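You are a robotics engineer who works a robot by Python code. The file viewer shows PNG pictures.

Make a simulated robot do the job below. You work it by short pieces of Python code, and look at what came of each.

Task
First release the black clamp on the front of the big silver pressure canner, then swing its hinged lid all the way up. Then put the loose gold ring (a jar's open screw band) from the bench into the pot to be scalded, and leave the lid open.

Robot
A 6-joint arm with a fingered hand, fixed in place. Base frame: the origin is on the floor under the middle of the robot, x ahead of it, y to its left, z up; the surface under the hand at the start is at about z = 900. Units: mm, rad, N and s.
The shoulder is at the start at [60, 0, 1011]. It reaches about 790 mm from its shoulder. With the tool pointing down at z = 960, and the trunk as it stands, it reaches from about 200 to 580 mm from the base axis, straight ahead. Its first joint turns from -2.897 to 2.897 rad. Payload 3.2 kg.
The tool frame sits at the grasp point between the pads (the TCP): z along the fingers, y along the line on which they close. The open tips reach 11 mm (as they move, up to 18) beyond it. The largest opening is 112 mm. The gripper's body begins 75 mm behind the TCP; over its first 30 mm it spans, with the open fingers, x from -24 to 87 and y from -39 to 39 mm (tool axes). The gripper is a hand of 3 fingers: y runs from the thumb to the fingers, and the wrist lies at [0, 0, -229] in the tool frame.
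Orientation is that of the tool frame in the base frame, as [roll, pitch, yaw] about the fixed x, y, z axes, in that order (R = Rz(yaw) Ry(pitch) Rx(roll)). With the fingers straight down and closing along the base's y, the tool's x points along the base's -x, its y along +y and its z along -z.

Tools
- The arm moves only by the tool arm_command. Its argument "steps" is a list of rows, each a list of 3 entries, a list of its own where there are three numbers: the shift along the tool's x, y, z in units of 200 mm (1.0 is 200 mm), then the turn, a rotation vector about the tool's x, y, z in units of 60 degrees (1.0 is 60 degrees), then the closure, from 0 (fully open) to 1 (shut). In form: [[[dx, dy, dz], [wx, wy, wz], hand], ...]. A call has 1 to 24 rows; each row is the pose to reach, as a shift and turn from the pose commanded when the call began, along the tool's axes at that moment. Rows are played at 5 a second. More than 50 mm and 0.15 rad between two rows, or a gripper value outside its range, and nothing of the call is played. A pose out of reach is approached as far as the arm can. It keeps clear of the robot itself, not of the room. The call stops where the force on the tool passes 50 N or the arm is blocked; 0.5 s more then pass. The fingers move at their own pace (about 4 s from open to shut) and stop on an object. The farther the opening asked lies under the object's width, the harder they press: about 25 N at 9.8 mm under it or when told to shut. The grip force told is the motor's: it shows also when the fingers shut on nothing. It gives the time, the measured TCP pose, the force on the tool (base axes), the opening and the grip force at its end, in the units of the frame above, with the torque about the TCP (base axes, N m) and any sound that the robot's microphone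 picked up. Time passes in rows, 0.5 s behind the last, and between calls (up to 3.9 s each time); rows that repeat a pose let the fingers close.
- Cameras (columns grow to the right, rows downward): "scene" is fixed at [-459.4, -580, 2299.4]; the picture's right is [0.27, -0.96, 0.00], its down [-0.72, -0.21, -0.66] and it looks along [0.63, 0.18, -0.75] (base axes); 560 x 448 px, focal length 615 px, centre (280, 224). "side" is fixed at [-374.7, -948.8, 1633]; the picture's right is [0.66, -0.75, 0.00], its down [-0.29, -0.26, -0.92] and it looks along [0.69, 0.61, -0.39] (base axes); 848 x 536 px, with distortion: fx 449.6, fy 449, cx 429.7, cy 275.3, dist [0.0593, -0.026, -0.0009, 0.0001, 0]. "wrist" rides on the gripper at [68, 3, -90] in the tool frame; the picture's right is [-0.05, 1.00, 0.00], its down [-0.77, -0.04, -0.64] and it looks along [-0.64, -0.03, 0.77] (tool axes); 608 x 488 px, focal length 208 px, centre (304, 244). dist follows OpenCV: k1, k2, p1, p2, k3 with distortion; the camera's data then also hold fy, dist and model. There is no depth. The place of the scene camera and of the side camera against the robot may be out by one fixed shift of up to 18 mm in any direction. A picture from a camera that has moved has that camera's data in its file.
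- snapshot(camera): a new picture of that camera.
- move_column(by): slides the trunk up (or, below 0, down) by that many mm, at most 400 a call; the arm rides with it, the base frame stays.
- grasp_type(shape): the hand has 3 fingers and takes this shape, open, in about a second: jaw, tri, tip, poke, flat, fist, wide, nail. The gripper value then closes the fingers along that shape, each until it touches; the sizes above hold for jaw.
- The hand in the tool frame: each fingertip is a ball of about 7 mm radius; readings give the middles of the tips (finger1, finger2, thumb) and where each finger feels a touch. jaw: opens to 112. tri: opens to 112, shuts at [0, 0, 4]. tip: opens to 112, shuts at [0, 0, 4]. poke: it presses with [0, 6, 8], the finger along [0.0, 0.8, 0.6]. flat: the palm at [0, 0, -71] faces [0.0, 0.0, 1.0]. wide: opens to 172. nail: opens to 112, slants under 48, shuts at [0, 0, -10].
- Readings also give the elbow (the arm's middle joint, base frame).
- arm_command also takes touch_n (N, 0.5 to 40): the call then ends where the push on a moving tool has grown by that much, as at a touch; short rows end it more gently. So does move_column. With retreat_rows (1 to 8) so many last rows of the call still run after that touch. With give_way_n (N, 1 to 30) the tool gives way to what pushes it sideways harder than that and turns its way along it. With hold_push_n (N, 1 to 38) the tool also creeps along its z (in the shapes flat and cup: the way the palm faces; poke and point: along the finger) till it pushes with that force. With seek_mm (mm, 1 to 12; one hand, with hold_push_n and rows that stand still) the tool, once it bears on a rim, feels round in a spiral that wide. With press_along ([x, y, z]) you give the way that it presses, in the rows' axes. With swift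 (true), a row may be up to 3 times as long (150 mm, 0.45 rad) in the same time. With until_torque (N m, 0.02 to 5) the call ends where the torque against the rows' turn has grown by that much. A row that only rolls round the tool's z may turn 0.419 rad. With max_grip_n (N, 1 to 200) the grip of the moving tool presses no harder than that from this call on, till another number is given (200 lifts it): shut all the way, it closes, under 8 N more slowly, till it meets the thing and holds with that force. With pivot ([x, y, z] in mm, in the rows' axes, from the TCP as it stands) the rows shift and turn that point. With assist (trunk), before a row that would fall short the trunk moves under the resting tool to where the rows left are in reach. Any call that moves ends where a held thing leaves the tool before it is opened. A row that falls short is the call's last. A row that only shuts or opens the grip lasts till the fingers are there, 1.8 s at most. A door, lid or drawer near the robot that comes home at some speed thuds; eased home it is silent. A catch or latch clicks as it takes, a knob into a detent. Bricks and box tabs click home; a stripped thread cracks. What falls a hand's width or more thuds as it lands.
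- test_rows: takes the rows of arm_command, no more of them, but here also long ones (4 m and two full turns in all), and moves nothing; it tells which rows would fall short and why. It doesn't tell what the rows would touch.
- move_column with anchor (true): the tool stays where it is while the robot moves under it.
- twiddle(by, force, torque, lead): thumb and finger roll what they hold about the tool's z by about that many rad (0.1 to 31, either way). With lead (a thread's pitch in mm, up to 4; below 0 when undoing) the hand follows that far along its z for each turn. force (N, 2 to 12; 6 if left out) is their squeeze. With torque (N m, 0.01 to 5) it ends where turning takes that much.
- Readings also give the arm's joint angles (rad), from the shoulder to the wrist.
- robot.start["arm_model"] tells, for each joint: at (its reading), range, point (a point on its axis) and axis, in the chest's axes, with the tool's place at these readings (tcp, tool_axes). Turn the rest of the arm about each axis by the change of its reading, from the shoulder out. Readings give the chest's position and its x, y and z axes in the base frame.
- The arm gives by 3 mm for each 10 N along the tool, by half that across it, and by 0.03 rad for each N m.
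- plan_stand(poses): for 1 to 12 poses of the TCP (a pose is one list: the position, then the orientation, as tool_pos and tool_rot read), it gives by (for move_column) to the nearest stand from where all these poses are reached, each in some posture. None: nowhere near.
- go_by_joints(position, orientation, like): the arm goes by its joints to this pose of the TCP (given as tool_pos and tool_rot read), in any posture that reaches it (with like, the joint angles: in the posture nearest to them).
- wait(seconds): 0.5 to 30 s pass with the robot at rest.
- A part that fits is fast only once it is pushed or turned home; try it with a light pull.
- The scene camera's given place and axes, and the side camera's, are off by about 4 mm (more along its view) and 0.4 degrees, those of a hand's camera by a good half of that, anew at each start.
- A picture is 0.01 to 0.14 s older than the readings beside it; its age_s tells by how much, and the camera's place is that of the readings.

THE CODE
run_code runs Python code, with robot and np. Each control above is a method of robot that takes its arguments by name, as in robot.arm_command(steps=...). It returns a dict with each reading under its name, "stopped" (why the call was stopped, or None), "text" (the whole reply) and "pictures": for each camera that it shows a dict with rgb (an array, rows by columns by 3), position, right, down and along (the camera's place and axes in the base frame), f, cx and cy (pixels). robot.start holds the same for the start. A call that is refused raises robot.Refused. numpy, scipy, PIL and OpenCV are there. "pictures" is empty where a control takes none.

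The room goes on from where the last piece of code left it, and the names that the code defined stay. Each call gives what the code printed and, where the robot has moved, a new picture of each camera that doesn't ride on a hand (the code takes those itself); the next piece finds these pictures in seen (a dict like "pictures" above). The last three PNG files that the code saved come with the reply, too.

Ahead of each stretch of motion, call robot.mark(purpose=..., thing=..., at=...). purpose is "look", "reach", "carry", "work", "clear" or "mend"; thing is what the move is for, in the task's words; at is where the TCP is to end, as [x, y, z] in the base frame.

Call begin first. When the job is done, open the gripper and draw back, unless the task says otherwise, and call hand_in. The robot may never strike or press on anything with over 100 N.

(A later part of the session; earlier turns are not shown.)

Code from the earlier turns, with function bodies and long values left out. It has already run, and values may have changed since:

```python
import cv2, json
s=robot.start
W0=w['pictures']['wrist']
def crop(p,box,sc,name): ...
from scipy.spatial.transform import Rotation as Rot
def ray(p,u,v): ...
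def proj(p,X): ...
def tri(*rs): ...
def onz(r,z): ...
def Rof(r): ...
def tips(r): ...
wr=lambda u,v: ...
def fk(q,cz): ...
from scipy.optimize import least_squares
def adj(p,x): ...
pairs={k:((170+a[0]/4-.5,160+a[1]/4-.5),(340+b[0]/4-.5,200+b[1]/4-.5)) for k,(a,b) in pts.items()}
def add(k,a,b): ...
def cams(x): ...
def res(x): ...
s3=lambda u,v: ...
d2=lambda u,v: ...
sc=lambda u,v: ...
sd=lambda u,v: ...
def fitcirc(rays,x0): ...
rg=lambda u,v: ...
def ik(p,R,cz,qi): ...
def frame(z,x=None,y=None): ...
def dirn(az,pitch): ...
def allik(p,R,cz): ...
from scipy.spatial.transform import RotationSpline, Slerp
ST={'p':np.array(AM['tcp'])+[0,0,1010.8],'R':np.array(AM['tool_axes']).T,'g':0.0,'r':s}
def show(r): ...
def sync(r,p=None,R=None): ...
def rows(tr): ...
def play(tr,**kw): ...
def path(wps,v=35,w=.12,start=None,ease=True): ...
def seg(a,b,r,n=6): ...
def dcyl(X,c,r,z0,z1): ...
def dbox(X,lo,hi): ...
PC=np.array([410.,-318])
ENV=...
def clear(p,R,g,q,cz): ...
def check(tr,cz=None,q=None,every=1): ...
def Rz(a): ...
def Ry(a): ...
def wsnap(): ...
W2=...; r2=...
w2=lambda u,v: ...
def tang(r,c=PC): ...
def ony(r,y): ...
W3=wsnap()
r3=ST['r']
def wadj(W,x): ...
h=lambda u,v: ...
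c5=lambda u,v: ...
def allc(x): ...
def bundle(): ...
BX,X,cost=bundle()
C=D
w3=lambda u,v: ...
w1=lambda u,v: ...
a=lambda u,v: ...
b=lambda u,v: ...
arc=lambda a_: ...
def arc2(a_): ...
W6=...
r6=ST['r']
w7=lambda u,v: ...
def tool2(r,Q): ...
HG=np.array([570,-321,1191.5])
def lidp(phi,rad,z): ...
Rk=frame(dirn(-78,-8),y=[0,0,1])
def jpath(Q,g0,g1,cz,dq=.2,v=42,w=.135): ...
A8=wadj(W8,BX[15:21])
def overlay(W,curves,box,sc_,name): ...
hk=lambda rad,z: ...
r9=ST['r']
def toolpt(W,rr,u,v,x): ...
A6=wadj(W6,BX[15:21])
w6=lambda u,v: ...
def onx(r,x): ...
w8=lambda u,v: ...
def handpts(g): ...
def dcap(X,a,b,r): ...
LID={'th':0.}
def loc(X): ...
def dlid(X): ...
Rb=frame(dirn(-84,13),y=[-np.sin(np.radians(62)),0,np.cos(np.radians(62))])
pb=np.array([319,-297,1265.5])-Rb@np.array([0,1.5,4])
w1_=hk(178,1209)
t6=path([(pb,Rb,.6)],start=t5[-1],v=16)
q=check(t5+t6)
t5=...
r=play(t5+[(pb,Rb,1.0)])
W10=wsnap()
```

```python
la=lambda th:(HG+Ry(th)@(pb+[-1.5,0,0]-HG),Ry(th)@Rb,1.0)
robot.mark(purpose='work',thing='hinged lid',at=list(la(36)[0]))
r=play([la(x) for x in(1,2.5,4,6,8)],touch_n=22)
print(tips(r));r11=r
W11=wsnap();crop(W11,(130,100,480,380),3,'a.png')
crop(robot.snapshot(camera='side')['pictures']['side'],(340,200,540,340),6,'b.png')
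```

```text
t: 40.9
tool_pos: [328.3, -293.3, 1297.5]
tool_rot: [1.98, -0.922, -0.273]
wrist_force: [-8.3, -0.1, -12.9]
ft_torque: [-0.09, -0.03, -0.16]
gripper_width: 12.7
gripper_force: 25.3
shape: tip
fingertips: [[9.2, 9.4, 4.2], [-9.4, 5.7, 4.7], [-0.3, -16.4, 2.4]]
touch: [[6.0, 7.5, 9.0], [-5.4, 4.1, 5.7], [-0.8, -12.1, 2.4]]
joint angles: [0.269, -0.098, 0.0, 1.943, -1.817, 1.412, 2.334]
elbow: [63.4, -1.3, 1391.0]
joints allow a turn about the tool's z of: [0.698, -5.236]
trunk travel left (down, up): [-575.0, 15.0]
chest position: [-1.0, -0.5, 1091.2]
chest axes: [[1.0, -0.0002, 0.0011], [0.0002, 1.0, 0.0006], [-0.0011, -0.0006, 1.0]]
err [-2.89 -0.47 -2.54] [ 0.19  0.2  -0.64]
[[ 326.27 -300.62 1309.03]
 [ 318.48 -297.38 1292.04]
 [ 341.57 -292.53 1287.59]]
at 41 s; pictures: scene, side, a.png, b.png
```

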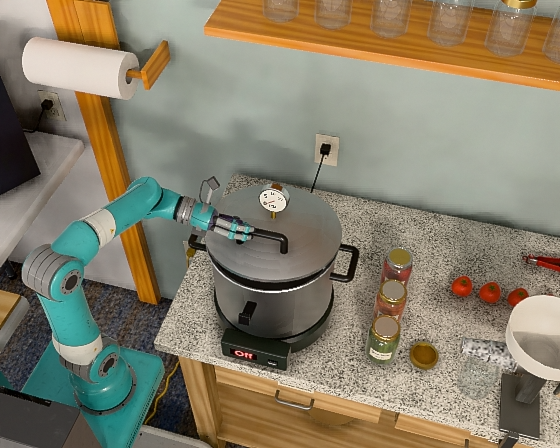

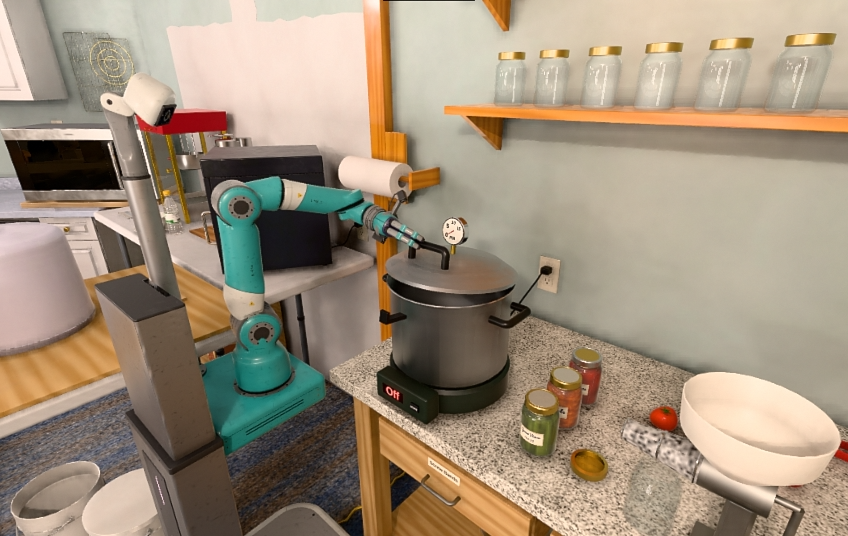

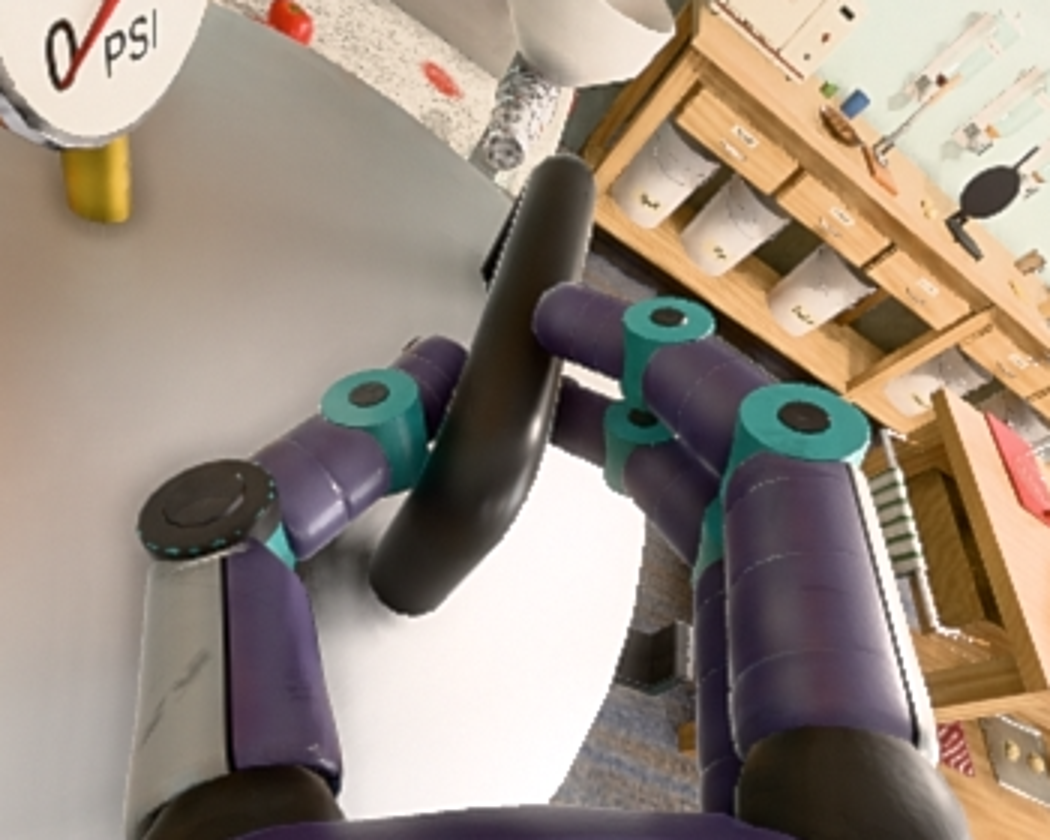

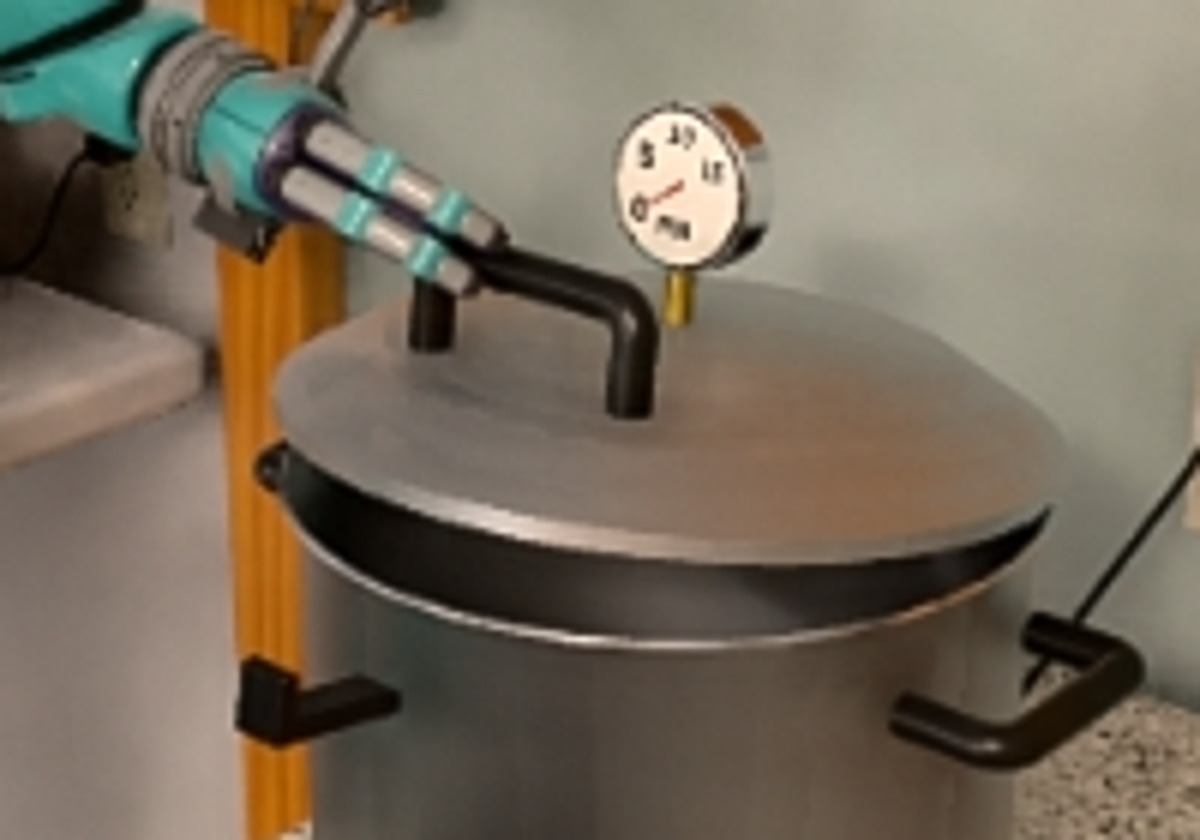

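```python
def tq(r):
    d=(np.array(r['tool_pos'])-HG)/1000;return round(float(np.cross(d,r['wrist_force'])[1]+r['ft_torque'][1]),2)
print(tq(r11))
r=play([la(x) for x in(10,13.5,17,20.5,24,27.5,31,34,36.5,38)])
print(tq(r));r12=r
W12=wsnap();crop(W12,(130,100,480,380),3,'a.png')
crop(robot.snapshot(camera='side')['pictures']['side'],(340,160,560,340),5,'b.png')
```

```text
-4.03
t: 43.4
tool_pos: [410.5, -293.6, 1405.0]
tool_rot: [1.835, -0.422, -0.175]
wrist_force: [-15.3, -1.2, -2.8]
ft_torque: [-0.21, 0.03, -0.16]
gripper_width: 13.1
gripper_force: 24.8
shape: tip
fingertips: [[9.2, 9.4, 4.2], [-10.1, 6.6, 4.1], [-0.3, -16.4, 2.4]]
touch: [[5.0, 7.3, 9.9], [-6.3, 5.1, 6.0], [-0.1, -11.5, 2.4]]
joint angles: [0.19, 0.347, 0.0, 0.96, -1.887, 1.836, 1.14]
elbow: [191.8, -24.0, 1357.4]
joints allow a turn about the tool's z of: [1.745, -4.014]
trunk travel left (down, up): [-575.0, 15.0]
chest position: [-2.3, 0.1, 1091.1]
chest axes: [[1.0, -0.0005, 0.0029], [0.0005, 1.0, 0.0002], [-0.0029, -0.0002, 1.0]]
err [-6.96 -0.77  0.1 ] [-0.13 -0.47 -0.38]
-3.68
at 43 s; pictures: scene, side, a.png, b.png
```

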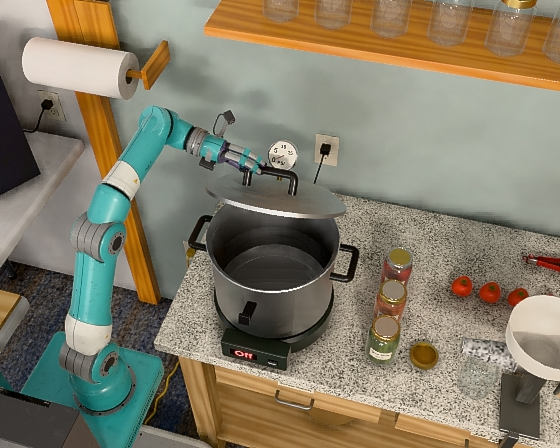

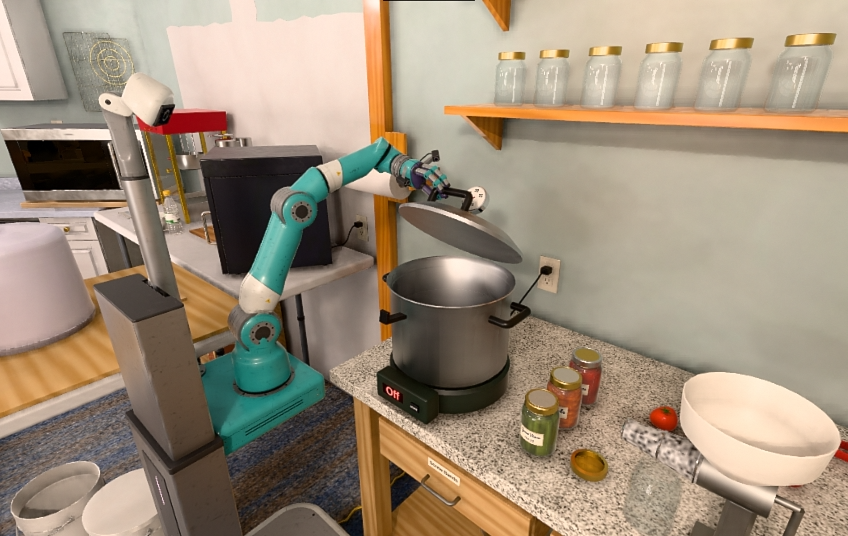

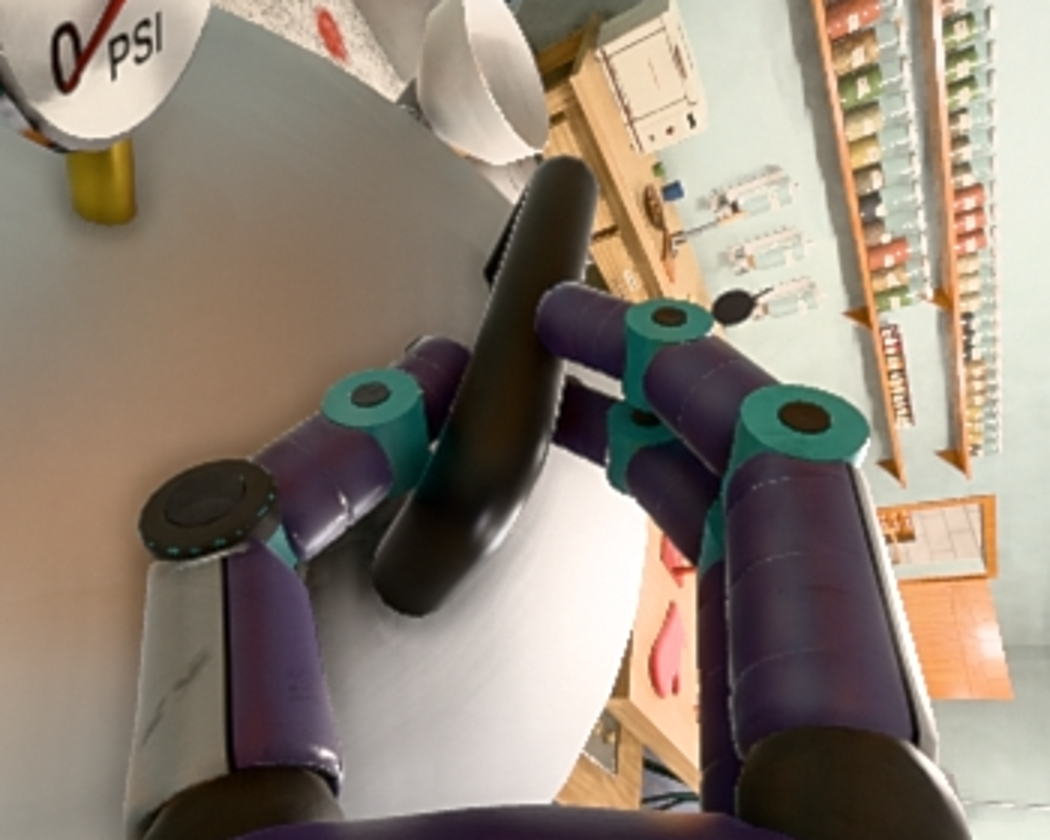

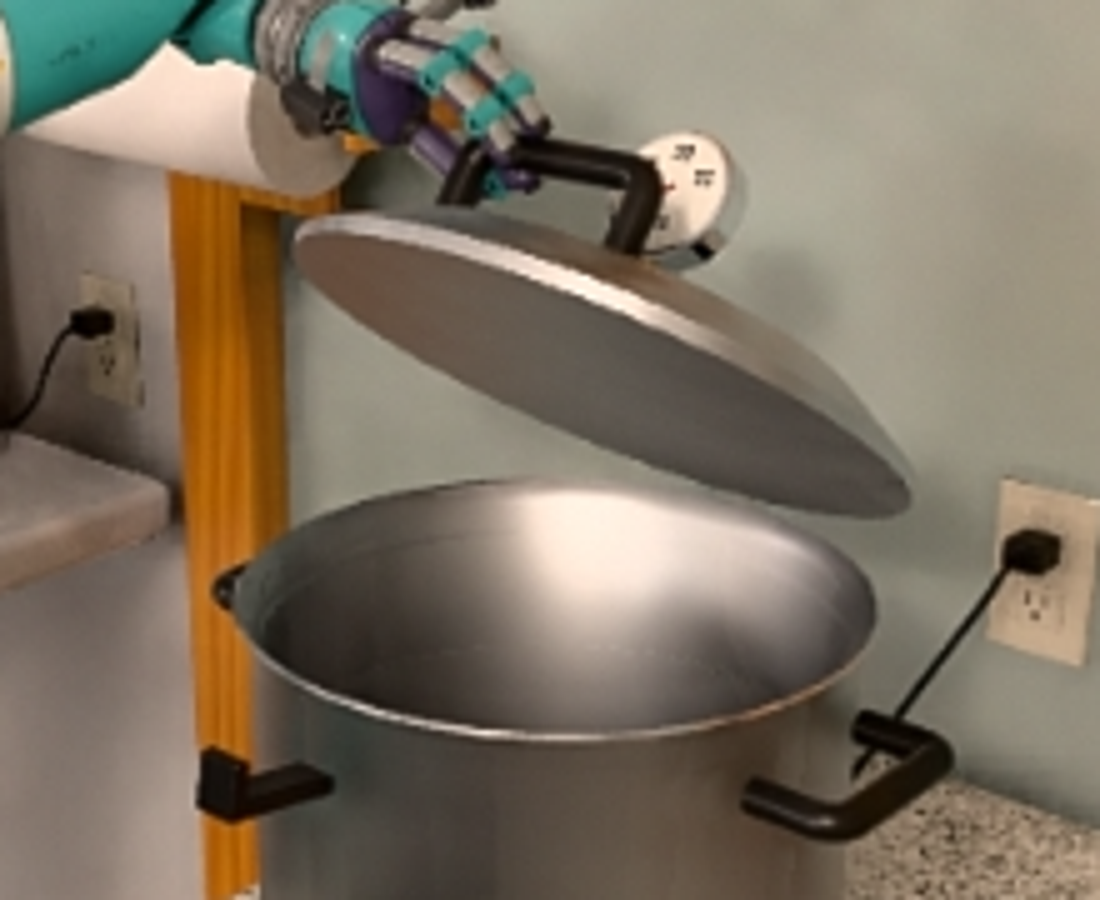

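```python
pu=np.array(r12['tool_pos'])+[-.7,.3,-1.0]
r=play([(pu,ST['R'],1.0)])
print(tq(r));r13=r
S12=dict(seen)
e=lambda u,v:ray(C['side'],340+u/5-.5,160+v/5-.5)
L=[e(*x) for x in[(294,250),(330,233),(420,243),(520,277),(620,317),(720,364),(820,420),(890,468),(910,498),(860,518),(760,500),(660,468),(560,429),(460,381),(360,322)]]
def f(x):
    Q=np.array([lidp(a_,160,1191.5) for a_ in np.arange(0,360,.25)]);Hh=np.array([x[1],-321,x[2]]);Q=Hh+(Q-Hh)@Ry(x[0]).T
    return [np.linalg.norm(np.cross(Q-o,d),axis=1).min() for o,d in L]
o=least_squares(f,[37,570,1191.5],diff_step=1e-4);print(o.x,o.fun)
```

```text
t: 43.9
tool_pos: [410.4, -293.5, 1404.8]
tool_rot: [1.826, -0.42, -0.163]
wrist_force: [0.0, -2.6, 5.3]
ft_torque: [-0.23, 0.01, -0.05]
gripper_width: 12.3
gripper_force: 25.5
shape: tip
fingertips: [[9.2, 9.4, 4.2], [-10.1, 6.6, 4.1], [-0.2, -14.4, 1.7]]
touch: [[6.6, 8.1, 10.6], [-6.2, 4.4, 5.7], [-0.2, -10.9, 1.9]]
joint angles: [0.192, 0.321, 0.0, 1.005, -1.881, 1.815, 1.161]
elbow: [182.1, -25.5, 1361.7]
joints allow a turn about the tool's z of: [1.745, -4.014]
trunk travel left (down, up): [-575.0, 15.0]
chest position: [-0.2, 0.4, 1092.1]
chest axes: [[1.0, 0.0011, 0.0003], [-0.0011, 1.0, 0.0003], [-0.0003, -0.0003, 1.0]]
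err [ 0.6 -0.2  0.8] [-0.58 -0.28  0.1 ]
0.86
[  36.05  574.93 1195.19] [1.12 0.67 2.04 0.19 0.69 1.4  1.82 0.62 1.2  0.54 0.07 0.34 0.1  0.51
 0.72]
at 44 s; pictures: scene, side
```

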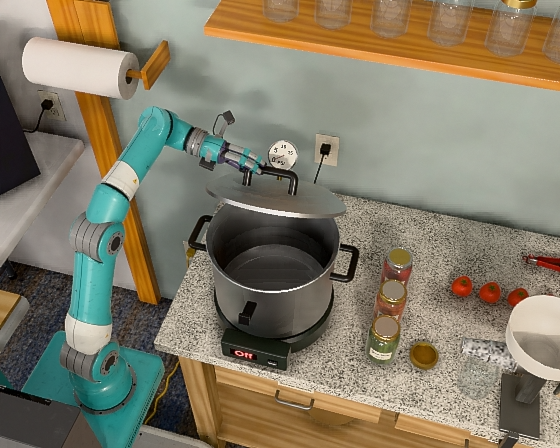

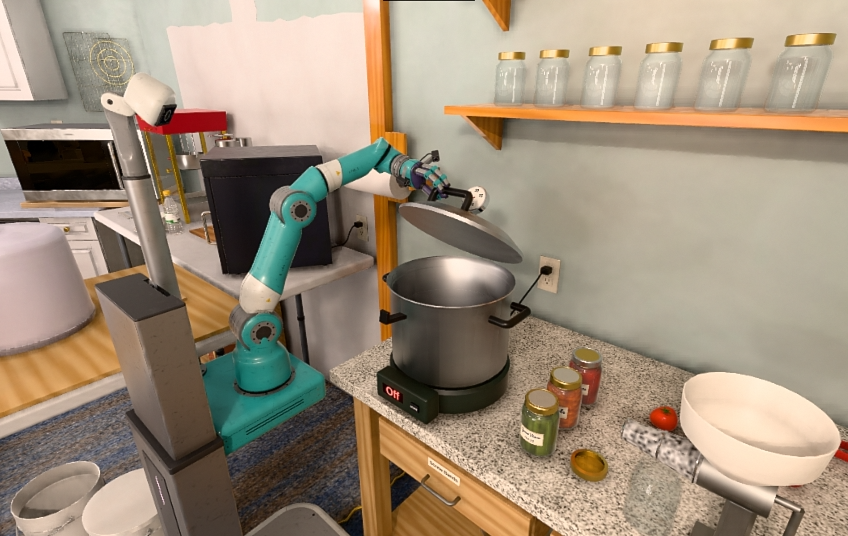

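```python
HG[:]=[574,-321,1194.5];LID['th']=36.2
def push(th,gap=0,g=.95):
    k=np.clip((th-36)/(110-36),0,1.2)
    z=dirn(-76+28*k,-(7+6*k));left=np.cross([0,0,1],z);left/=np.linalg.norm(left);up=np.cross(z,left)
    ro=np.radians(50);R=frame(z,x=up*np.cos(ro)+left*np.sin(ro))
    c=HG+Ry(th)@(lidp(120,136,1191.5-7-gap)-HG)
    return c-R@np.array([10,10,4]),R,g
p0,Rn=ST['p'],ST['R']
pa,Ra,_=push(36.2,18)
Rm=Slerp([0,1],Rot.from_matrix([Rn,Ra]))
t7=[(p0,Rn,.62)]+path([(p0-Rn[:,2]*60,Rn,.62)],v=30)
t8=path([([400,-150,1385],Rm(.3).as_matrix(),.8),(pa+[0,55,8],Rm(.8).as_matrix(),.95),(pa,Ra,.95)],start=t7[-1],v=30)
q=check(t7+t8)
for th in range(36,125,8):
    LID['th']=th;print(th,end=' ');q=check([push(th)],q=q)
LID['th']=36.2
print(robot.test_rows(steps=rows(t8+[push(x) for x in range(36,125,12)]))['text'])
```

```text
0 [ 410. -293. 1404.] [ 0.19  0.32  1.01 -1.87  1.82  1.16] dq0.01 e0 {'lid': 15, 'handle': 9}
1 [ 410. -284. 1406.] [ 0.17  0.32  1.   -1.9   1.85  1.14] dq0.04 e0 {'lid': 22, 'handle': -7}
2 [ 412. -264. 1411.] [ 0.12  0.32  0.97 -1.95  1.93  1.09] dq0.08 e0 {'handle': 0}
3 [ 413. -245. 1416.] [ 0.06  0.33  0.94 -2.    2.01  1.04] dq0.08 e0 {'handle': 17}
4 [ 413. -235. 1418.] [ 0.04  0.33  0.92 -2.04  2.05  1.01] dq0.04 e0 {}
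5 [ 412. -215. 1416.] [-0.02  0.3   1.   -2.08  2.09  1.05] dq0.07 e0 {}
6 [ 409. -180. 1408.] [-0.13  0.24  1.15 -2.15  2.16  1.14] dq0.15 e0 {}
7 [ 404. -156. 1394.] [-0.2   0.19  1.3  -2.2   2.2   1.25] dq0.15 e0 {}
8 [ 397. -149. 1377.] [-0.24  0.12  1.49 -2.19  2.16  1.42] dq0.19 e0 {}
9 [ 384. -147. 1345.] [-0.26  0.04  1.76 -2.19  2.1   1.68] dq0.27 e0 {'lid': 16}
10 [ 371. -147. 1313.] [-0.28 -0.    2.   -2.23  2.07  1.92] dq0.24 e0 {'lid': 21}
11 [ 369. -150. 1300.] [-0.27 -0.01  2.11 -2.27  2.04  2.07] dq0.15 e0 {'lid': 24}
12 [ 369. -181. 1295.] [-0.16 -0.04  2.2  -2.31  1.9   2.24] dq0.17 e0 {'lid': 17}
13 [ 369. -201. 1294.] [-0.07 -0.04  2.23 -2.34  1.82  2.33] dq0.09 e0 {'lid': 17}
36 0 [ 379. -201. 1308.] [-0.07 -0.03  2.16 -2.33  1.8   2.28] dq0.07 e0 {'lid': -1}
44 0 [ 398. -202. 1334.] [-0.06 -0.04  2.07 -2.32  1.7   2.24] dq0.10 e0 {'lid': 0}
52 0 [ 421. -202. 1357.] [-0.04 -0.02  1.97 -2.3   1.6   2.22] dq0.10 e0 {'lid': 0}
60 0 [ 448. -202. 1376.] [-0.02  0.02  1.86 -2.28  1.5   2.22] dq0.11 e0 {'lid': 0}
68 0 [ 476. -202. 1391.] [-0.    0.07  1.75 -2.26  1.4   2.22] dq0.11 e0 {'lid': 0}
76 0 [ 506. -203. 1403.] [ 0.02  0.14  1.63 -2.24  1.3   2.23] dq0.11 e0 {'lid': -1}
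84 0 [ 538. -203. 1410.] [ 0.04  0.21  1.52 -2.23  1.21  2.24] dq0.12 e0 {'lid': -4}
92 0 [ 570. -203. 1412.] [ 0.05  0.29  1.4  -2.22  1.12  2.27] dq0.12 e0 {'lid': -7}
100 0 [ 603. -203. 1410.] [ 0.07  0.38  1.28 -2.21  1.04  2.3 ] dq0.12 e0 {'lid': -10}
108 0 [ 635. -203. 1404.] [ 0.08  0.48  1.17 -2.21  0.96  2.34] dq0.11 e0 {'lid': -13}
116 0 [ 665. -204. 1393.] [ 0.1   0.58  1.06 -2.22  0.88  2.39] dq0.11 e0 {'lid': -16}
124 0 [ 694. -204. 1378.] [ 0.11  0.68  0.94 -2.24  0.81  2.45] dq0.11 e0 {'lid': -18}
every row is in reach
fingertips at the last pose, as now bent (base frame): [[681.0, -201.0, 1400.0], [674.0, -214.0, 1386.0], [689.0, -198.0, 1376.0]]
at 44 s; pictures: scene, side
```

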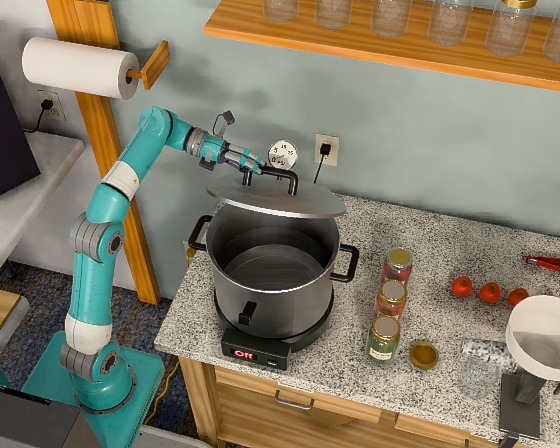

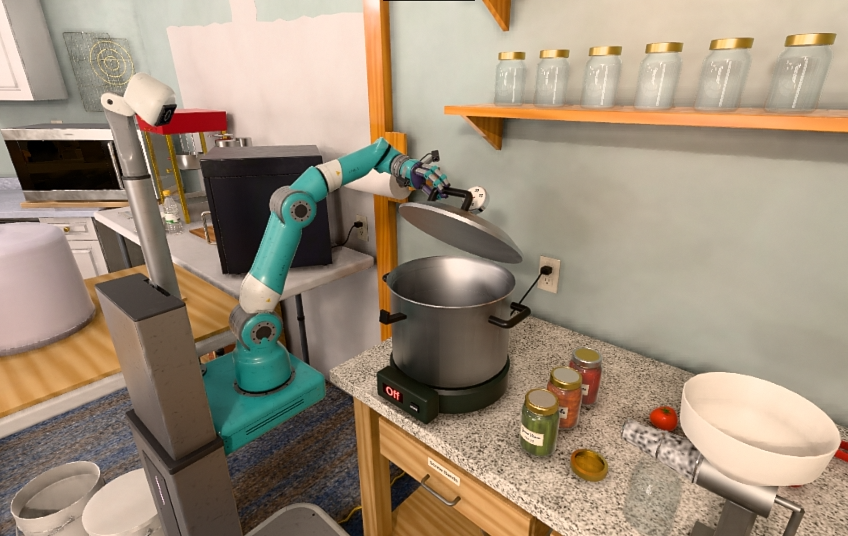

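```python
def push(th,gap=0,g=1.0):
    k=np.clip((th-36)/(110-36),0,1.2)
    z=dirn(-76+28*k,-(7+3*k));left=np.cross([0,0,1],z);left/=np.linalg.norm(left);up=np.cross(z,left)
    ro=np.radians(48+50*k);R=frame(z,x=up*np.cos(ro)+left*np.sin(ro))
    c=HG+Ry(th)@(lidp(120,134,1191.5-7-gap)-HG)
    return c-R@np.array([10,7,4]),R,g
pa,Ra,_=push(36.2,18);Rm=Slerp([0,1],Rot.from_matrix([Rn,Ra]))
t7=[(p0,Rn,.62)]
t8=path([(p0-Rn[:,2]*50,Rn,.62),([402,-150,1385],Rm(.3).as_matrix(),.8),(pa+[0,58,8],Rm(.8).as_matrix(),.95),(pa,Ra,1.0)],start=t7[-1],v=30)
q=check(t7+t8)
for th in range(36,125,12):
    LID['th']=th;print(th,end=' ');q=check([push(th)],q=q)
LID['th']=36.2
ok=min(min(clear(p,R,g,np.array(ST['r']['joint angles']),1091).values()) for p,R,g in t8)>5
print(ok)
if ok:
    robot.mark(purpose='reach',thing='hinged lid (underside)',at=list(pa))
    r=play(t7+t8)
    if not r['stopped']:
        robot.mark(purpose='work',thing='hinged lid',at=list(push(105)[0]))
        r=play([push(36.2,8)]+[push(x) for x in(36.2,38,41,45,50,55,60,65,69,72,74)]);print(tq(r))
        crop(robot.snapshot(camera='side')['pictures']['side'],(340,130,580,340),5,'b.png')
```

```text
0 [ 410. -293. 1404.] [ 0.19  0.32  1.01 -1.87  1.82  1.16] dq0.01 e0 {'lid': 15, 'handle': 9}
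1 [ 411. -279. 1410.] [ 0.16  0.32  0.97 -1.91  1.88  1.11] dq0.06 e0 {'lid': 21, 'handle': 7}
2 [ 413. -250. 1416.] [ 0.08  0.33  0.94 -1.99  1.99  1.05] dq0.11 e0 {'handle': 15}
3 [ 412. -218. 1414.] [-0.01  0.28  1.05 -2.06  2.05  1.1 ] dq0.10 e0 {}
4 [ 409. -182. 1405.] [-0.12  0.23  1.18 -2.14  2.13  1.18] dq0.13 e0 {}
5 [ 405. -156. 1393.] [-0.2   0.18  1.32 -2.19  2.19  1.27] dq0.13 e0 {}
6 [ 398. -149. 1376.] [-0.24  0.12  1.5  -2.19  2.15  1.45] dq0.18 e0 {}
7 [ 384. -147. 1344.] [-0.26  0.04  1.78 -2.2   2.1   1.72] dq0.28 e0 {'lid': 17}
8 [ 370. -145. 1312.] [-0.29 -0.01  2.01 -2.23  2.07  1.96] dq0.24 e0 {'lid': 23}
9 [ 368. -150. 1301.] [-0.27 -0.02  2.12 -2.27  2.04  2.1 ] dq0.15 e0 {'lid': 24}
10 [ 368. -182. 1297.] [-0.15 -0.04  2.2  -2.31  1.9   2.27] dq0.17 e0 {'lid': 17}
11 [ 368. -203. 1296.] [-0.07 -0.05  2.23 -2.34  1.81  2.36] dq0.09 e0 {'lid': 17}
36 0 [ 378. -203. 1310.] [-0.07 -0.04  2.16 -2.33  1.79  2.31] dq0.07 e0 {'lid': -1}
48 0 [ 407. -204. 1348.] [-0.04 -0.04  2.02 -2.3   1.63  2.12] dq0.19 e0 {'lid': 0}
60 0 [ 443. -205. 1378.] [-0.01  0.    1.86 -2.25  1.47  1.95] dq0.17 e0 {'lid': 0}
72 0 [ 485. -206. 1401.] [ 0.02  0.08  1.68 -2.21  1.32  1.8 ] dq0.17 e0 {'lid': 0}
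84 0 [ 531. -207. 1414.] [ 0.05  0.19  1.51 -2.16  1.17  1.67] dq0.18 e0 {'lid': 0}
96 0 [ 579. -209. 1417.] [ 0.07  0.31  1.33 -2.12  1.04  1.54] dq0.18 e0 {'lid': 0}
108 0 [ 626. -210. 1411.] [ 0.1   0.44  1.16 -2.09  0.91  1.44] dq0.17 e0 {'lid': 0}
120 0 [ 671. -211. 1395.] [ 0.12  0.58  0.99 -2.07  0.78  1.35] dq0.17 e0 {'lid': 0}
True
t: 48.0
tool_pos: [365.9, -201.5, 1296.8]
tool_rot: [1.406, -0.721, 0.358]
wrist_force: [0.0, 0.4, 0.2]
ft_torque: [0.0, 0.02, -0.01]
gripper_width: 0.0
gripper_force: 15.1
shape: tip
fingertips: [[9.5, 4.2, 4.7], [-10.5, 4.0, 4.8], [0.1, -6.1, 3.6]]
joint angles: [-0.073, -0.056, 0.0, 2.232, -2.339, 1.808, 2.354]
elbow: [76.9, 1.6, 1389.2]
joints allow a turn about the tool's z of: [0.524, -5.236]
trunk travel left (down, up): [-575.0, 15.0]
chest position: [-0.2, 0.8, 1092.0]
chest axes: [[1.0, 0.0, 0.0001], [0.0, 1.0, -0.0001], [-0.0001, 0.0001, 1.0]]
err [-1.85  1.68  0.75] [-0.11  0.14  0.15]
t: 50.9
tool_pos: [488.2, -207.0, 1403.7]
tool_rot: [1.419, -0.287, 0.535]
wrist_force: [-8.9, -2.9, -3.9]
ft_torque: [0.05, 0.05, -0.08]
gripper_width: 0.0
gripper_force: 3.0
shape: tip
fingertips: [[10.3, -0.5, 2.8], [-9.8, 1.3, 3.1], [0.6, -4.9, 1.1]]
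touch: [[12.0, -1.7, 8.8], -, -]
joint angles: [0.019, 0.091, 0.0, 1.658, -2.192, 1.297, 1.775]
elbow: [124.8, -2.7, 1382.2]
joints allow a turn about the tool's z of: [1.222, -4.712]
trunk travel left (down, up): [-575.0, 15.0]
chest position: [-1.0, -0.3, 1092.3]
chest axes: [[1.0, -0.0001, 0.0018], [0.0001, 1.0, 0.0006], [-0.0018, -0.0006, 1.0]]
err [-4.6  -0.66 -0.08] [ 0.32 -0.17 -0.16]
-2.15
at 51 s; pictures: scene, side, b.png
```

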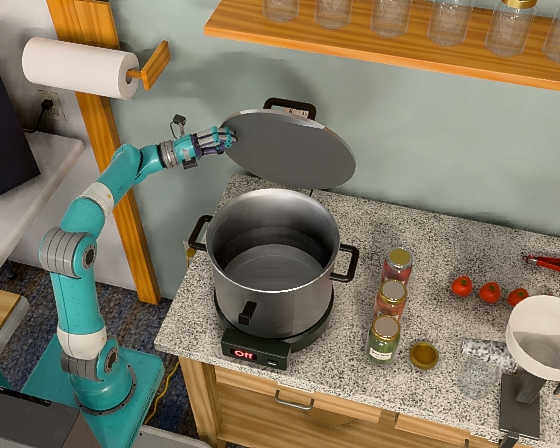

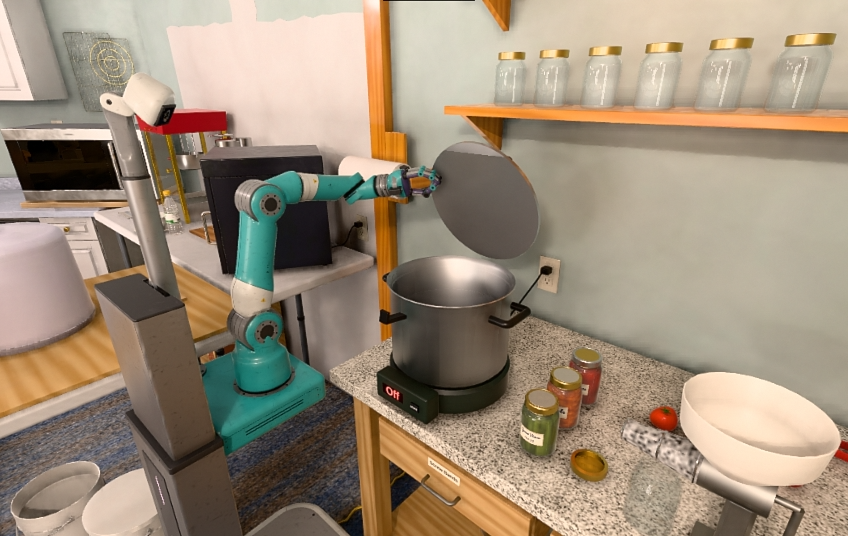

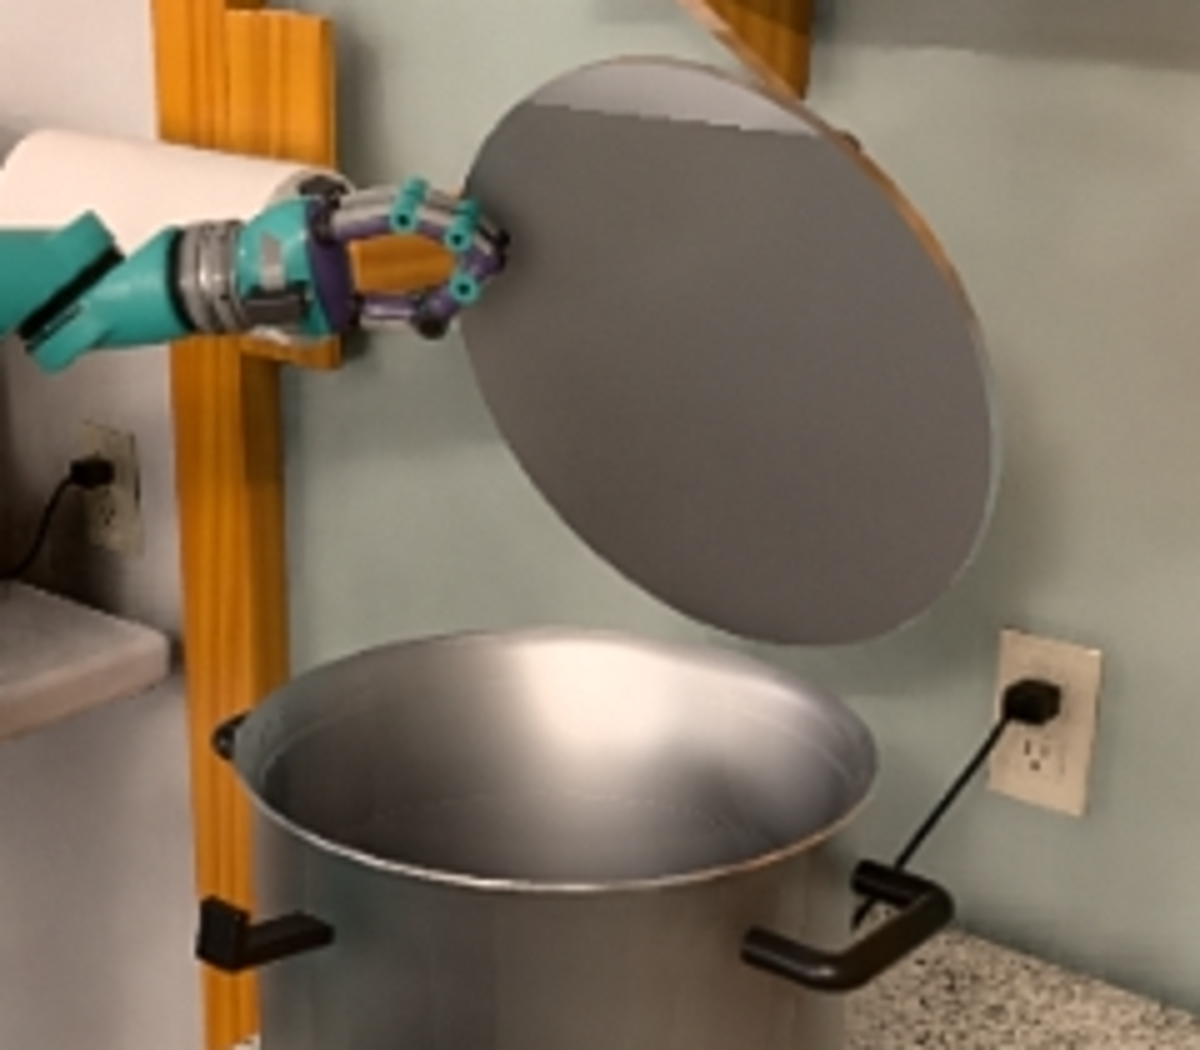

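```python
r=play([push(x) for x in np.arange(76,124,2.5)],touch_n=8);print(tq(r))
def lidang(r):
    d=tips(r)[0]-HG;return np.degrees(np.arctan2(d[2],-d[0])+np.arcsin(9.5/np.hypot(d[0],d[2])))
print(lidang(r));r14=r
crop(robot.snapshot(camera='side')['pictures']['side'],(340,110,600,340),5,'b.png')
W14=wsnap();crop(W14,(0,0,608,488),2,'a.png')
```

```text
t: 55.0
tool_pos: [565.1, -208.0, 1417.6]
tool_rot: [1.402, -0.062, 0.627]
wrist_force: [-5.4, -0.5, -0.9]
ft_torque: [0.01, 0.01, 0.03]
gripper_width: 0.0
gripper_force: 2.9
shape: tip
fingertips: [[9.9, 1.2, 3.3], [-9.9, 0.5, 3.3], [0.0, -6.2, 1.8]]
touch: [[12.5, -0.3, 8.9], -, -]
joint angles: [0.065, 0.272, 0.0, 1.381, -2.14, 1.077, 1.578]
elbow: [169.7, -4.9, 1364.5]
joints allow a turn about the tool's z of: [1.396, -4.538]
trunk travel left (down, up): [-575.0, 15.0]
chest position: [-0.7, 0.5, 1091.4]
chest axes: [[1.0, 0.0005, 0.0012], [-0.0005, 1.0, 0.0001], [-0.0012, -0.0001, 1.0]]
stopped in row 9: the force on the tool changed by as much as was asked; the commanded pose now lies on the row's line, as far along as the tool got
err [-117.77    3.25   29.37] [ 14.12 -14.78  -8.03]
-1.2
92.61956989717486
at 55 s; pictures: scene, side, b.png, a.png
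```

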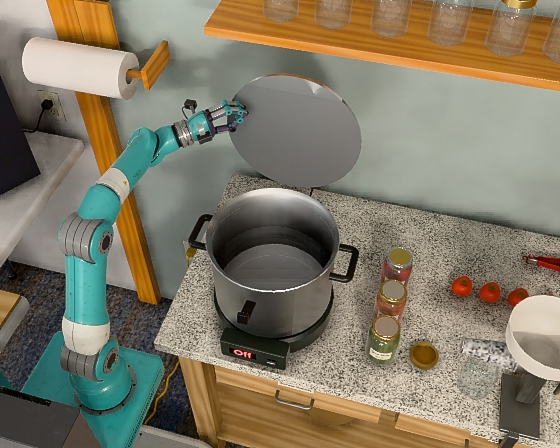

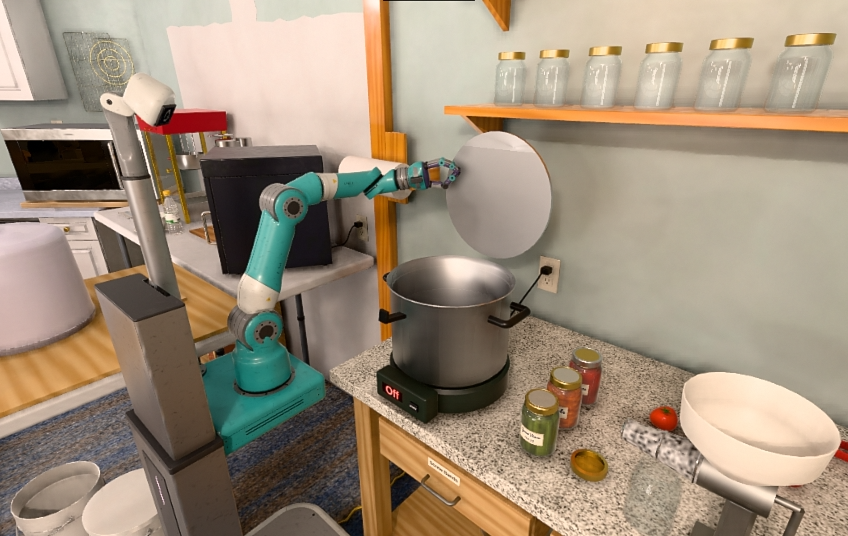

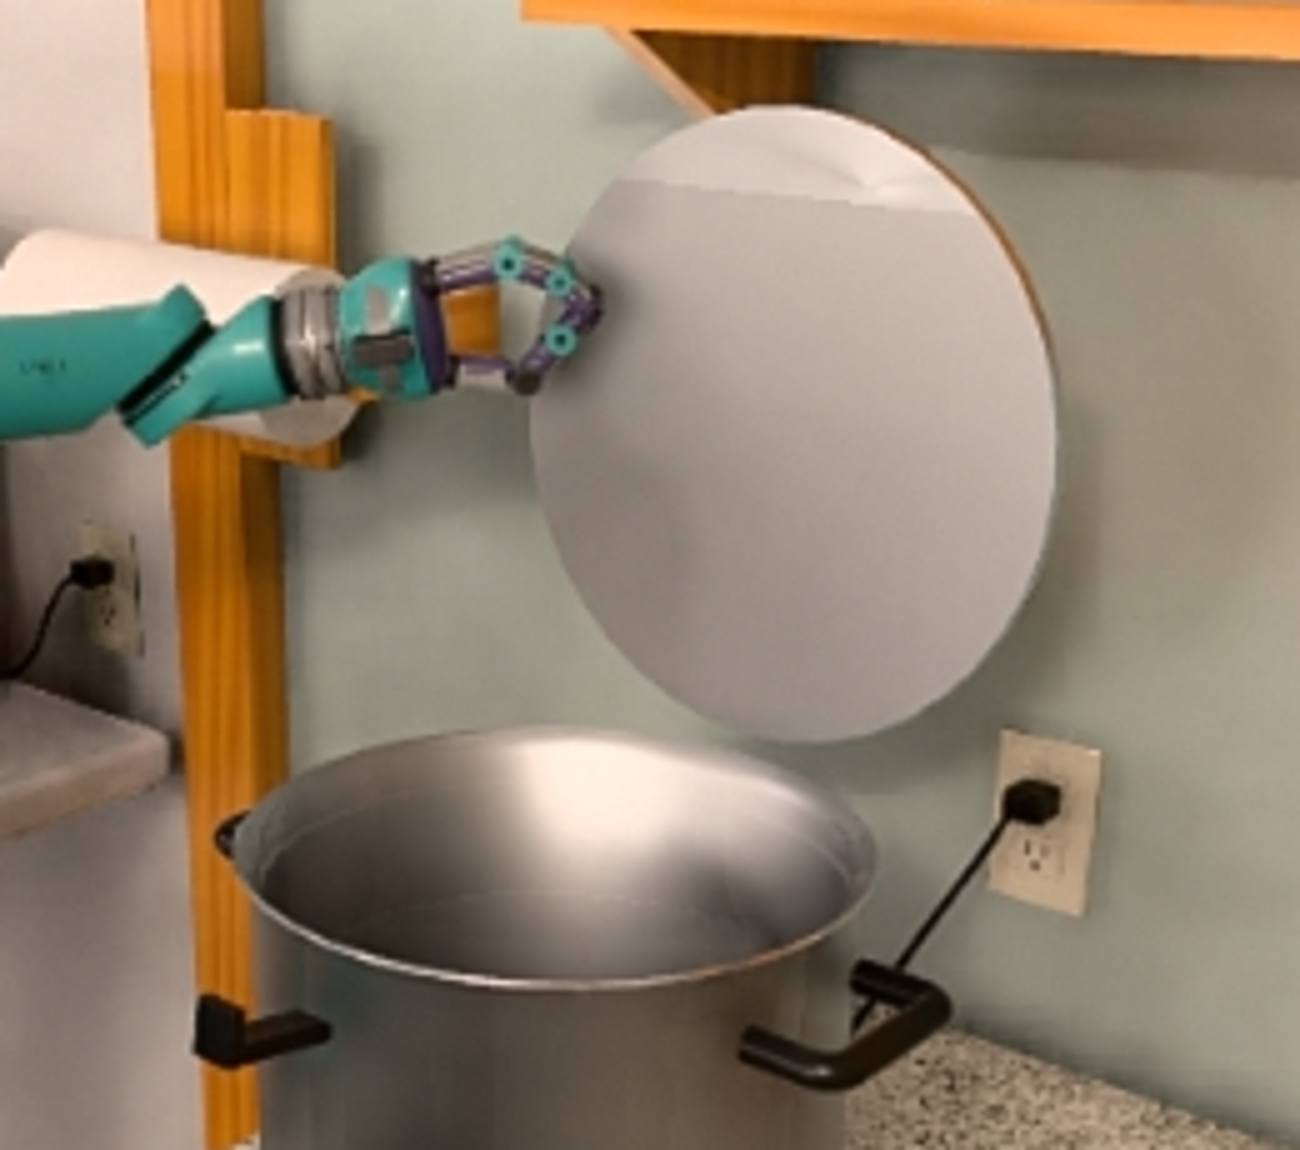

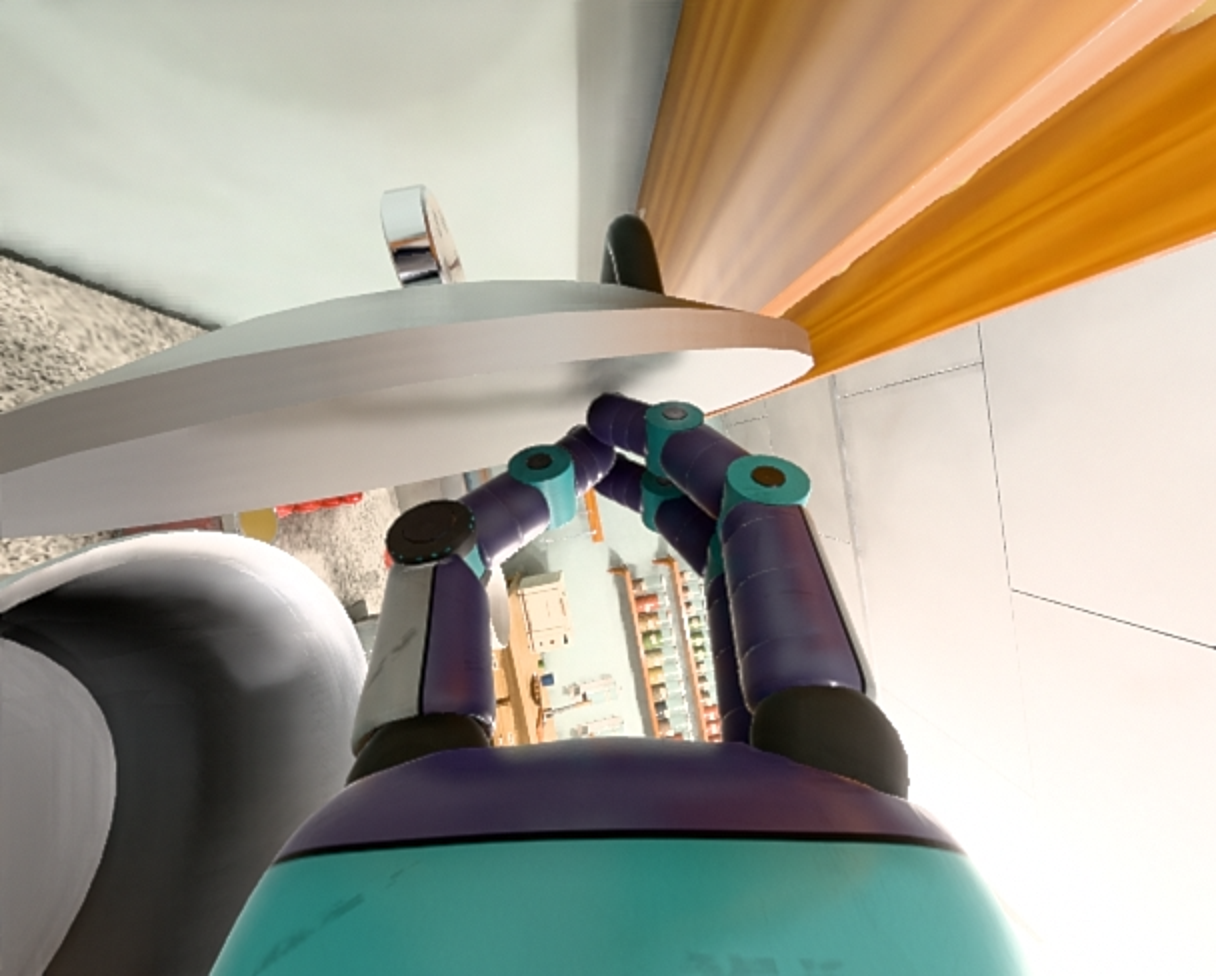

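```python
def avg(cam,n=6):
    L=[robot.snapshot(camera=cam)['pictures'][cam] for _ in range(n)];p=dict(L[0]);p['rgb']=np.mean([x['rgb'] for x in L],0).astype(np.uint8);return p
N={c:avg(c,3) for c in('scene','side')}
def shift(a,b,uv,hw=9):
    g=lambda p:cv2.cvtColor(p['rgb'],cv2.COLOR_RGB2GRAY)
    p1,_,_=cv2.calcOpticalFlowPyrLK(g(a),g(b),np.float32([[uv]]),None,winSize=(2*hw+1,2*hw+1),maxLevel=1);return p1[0,0]
for k in('off','box bot R','side handle front','side handle back','green lid','ring top'):
    a_,b_=pairs[k];a2=shift(S12['scene'],N['scene'],a_);b2=shift(S12['side'],N['side'],b_)
    z=X[k][2];print(k,a2-a_,b2-b_,onz(ray(C['scene'],*a2),z)-onz(ray(C['scene'],*a_),z),onz(ray(C['side'],*b2),z)-onz(ray(C['side'],*b_),z))
e=lambda u,v:ray(C['side'],340+u/5-.5,110+v/5-.5)
L=[e(*x) for x in[(610,183),(690,125),(780,105),(880,128),(975,212),(1035,320),(1055,440),(1025,590),(940,695),(810,742),(680,705),(580,605),(531,430)]]
def f(x):
    Q=np.array([lidp(a_,159.5,1191.5) for a_ in np.arange(0,360,.25)]);Q=HG+(Q-HG)@Ry(x[0]).T+[x[1],0,x[2]]
    return [np.linalg.norm(np.cross(Q-o,d),axis=1).min() for o,d in L]
o=least_squares(f,[92,1,1],diff_step=1e-3);print(o.x,o.fun)
crop(N['scene'],(355,300,455,385),11,'a.png');crop(N['side'],(505,375,625,490),9,'b.png');crop(N['scene'],(185,170,365,380),5,'c.png')
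```

```text
off [-1.01 -0.79] [-0.46 -0.81] [1.4  3.09 0.  ] [1.42 3.06 0.  ]
box bot R [-0.51 -0.23] [-0.15 -0.26] [0.25 1.39 0.  ] [0.4  0.83 0.  ]
side handle front [-0.49  0.08] [-0.58 -0.16] [-0.52  1.04  0.  ] [-0.23  1.31  0.  ]
side handle back [-0.33  0.1 ] [-0.12 -0.01] [-0.53  0.71  0.  ] [-0.12  0.25  0.  ]
green lid [-0.01 -0.03] [0.   0.02] [0.06 0.03 0.  ] [-0.06 -0.04  0.  ]
ring top [-0.01 -0.01] [0.   0.02] [ 0.01  0.02 -0.  ] [-0.05 -0.03  0.  ]
[92.4  -1.49  2.72] [0.28 0.18 0.78 1.11 1.35 0.71 0.55 0.38 0.4  0.34 0.13 0.99 1.9 ]
at 55 s; pictures: a.png, b.png, c.png
```

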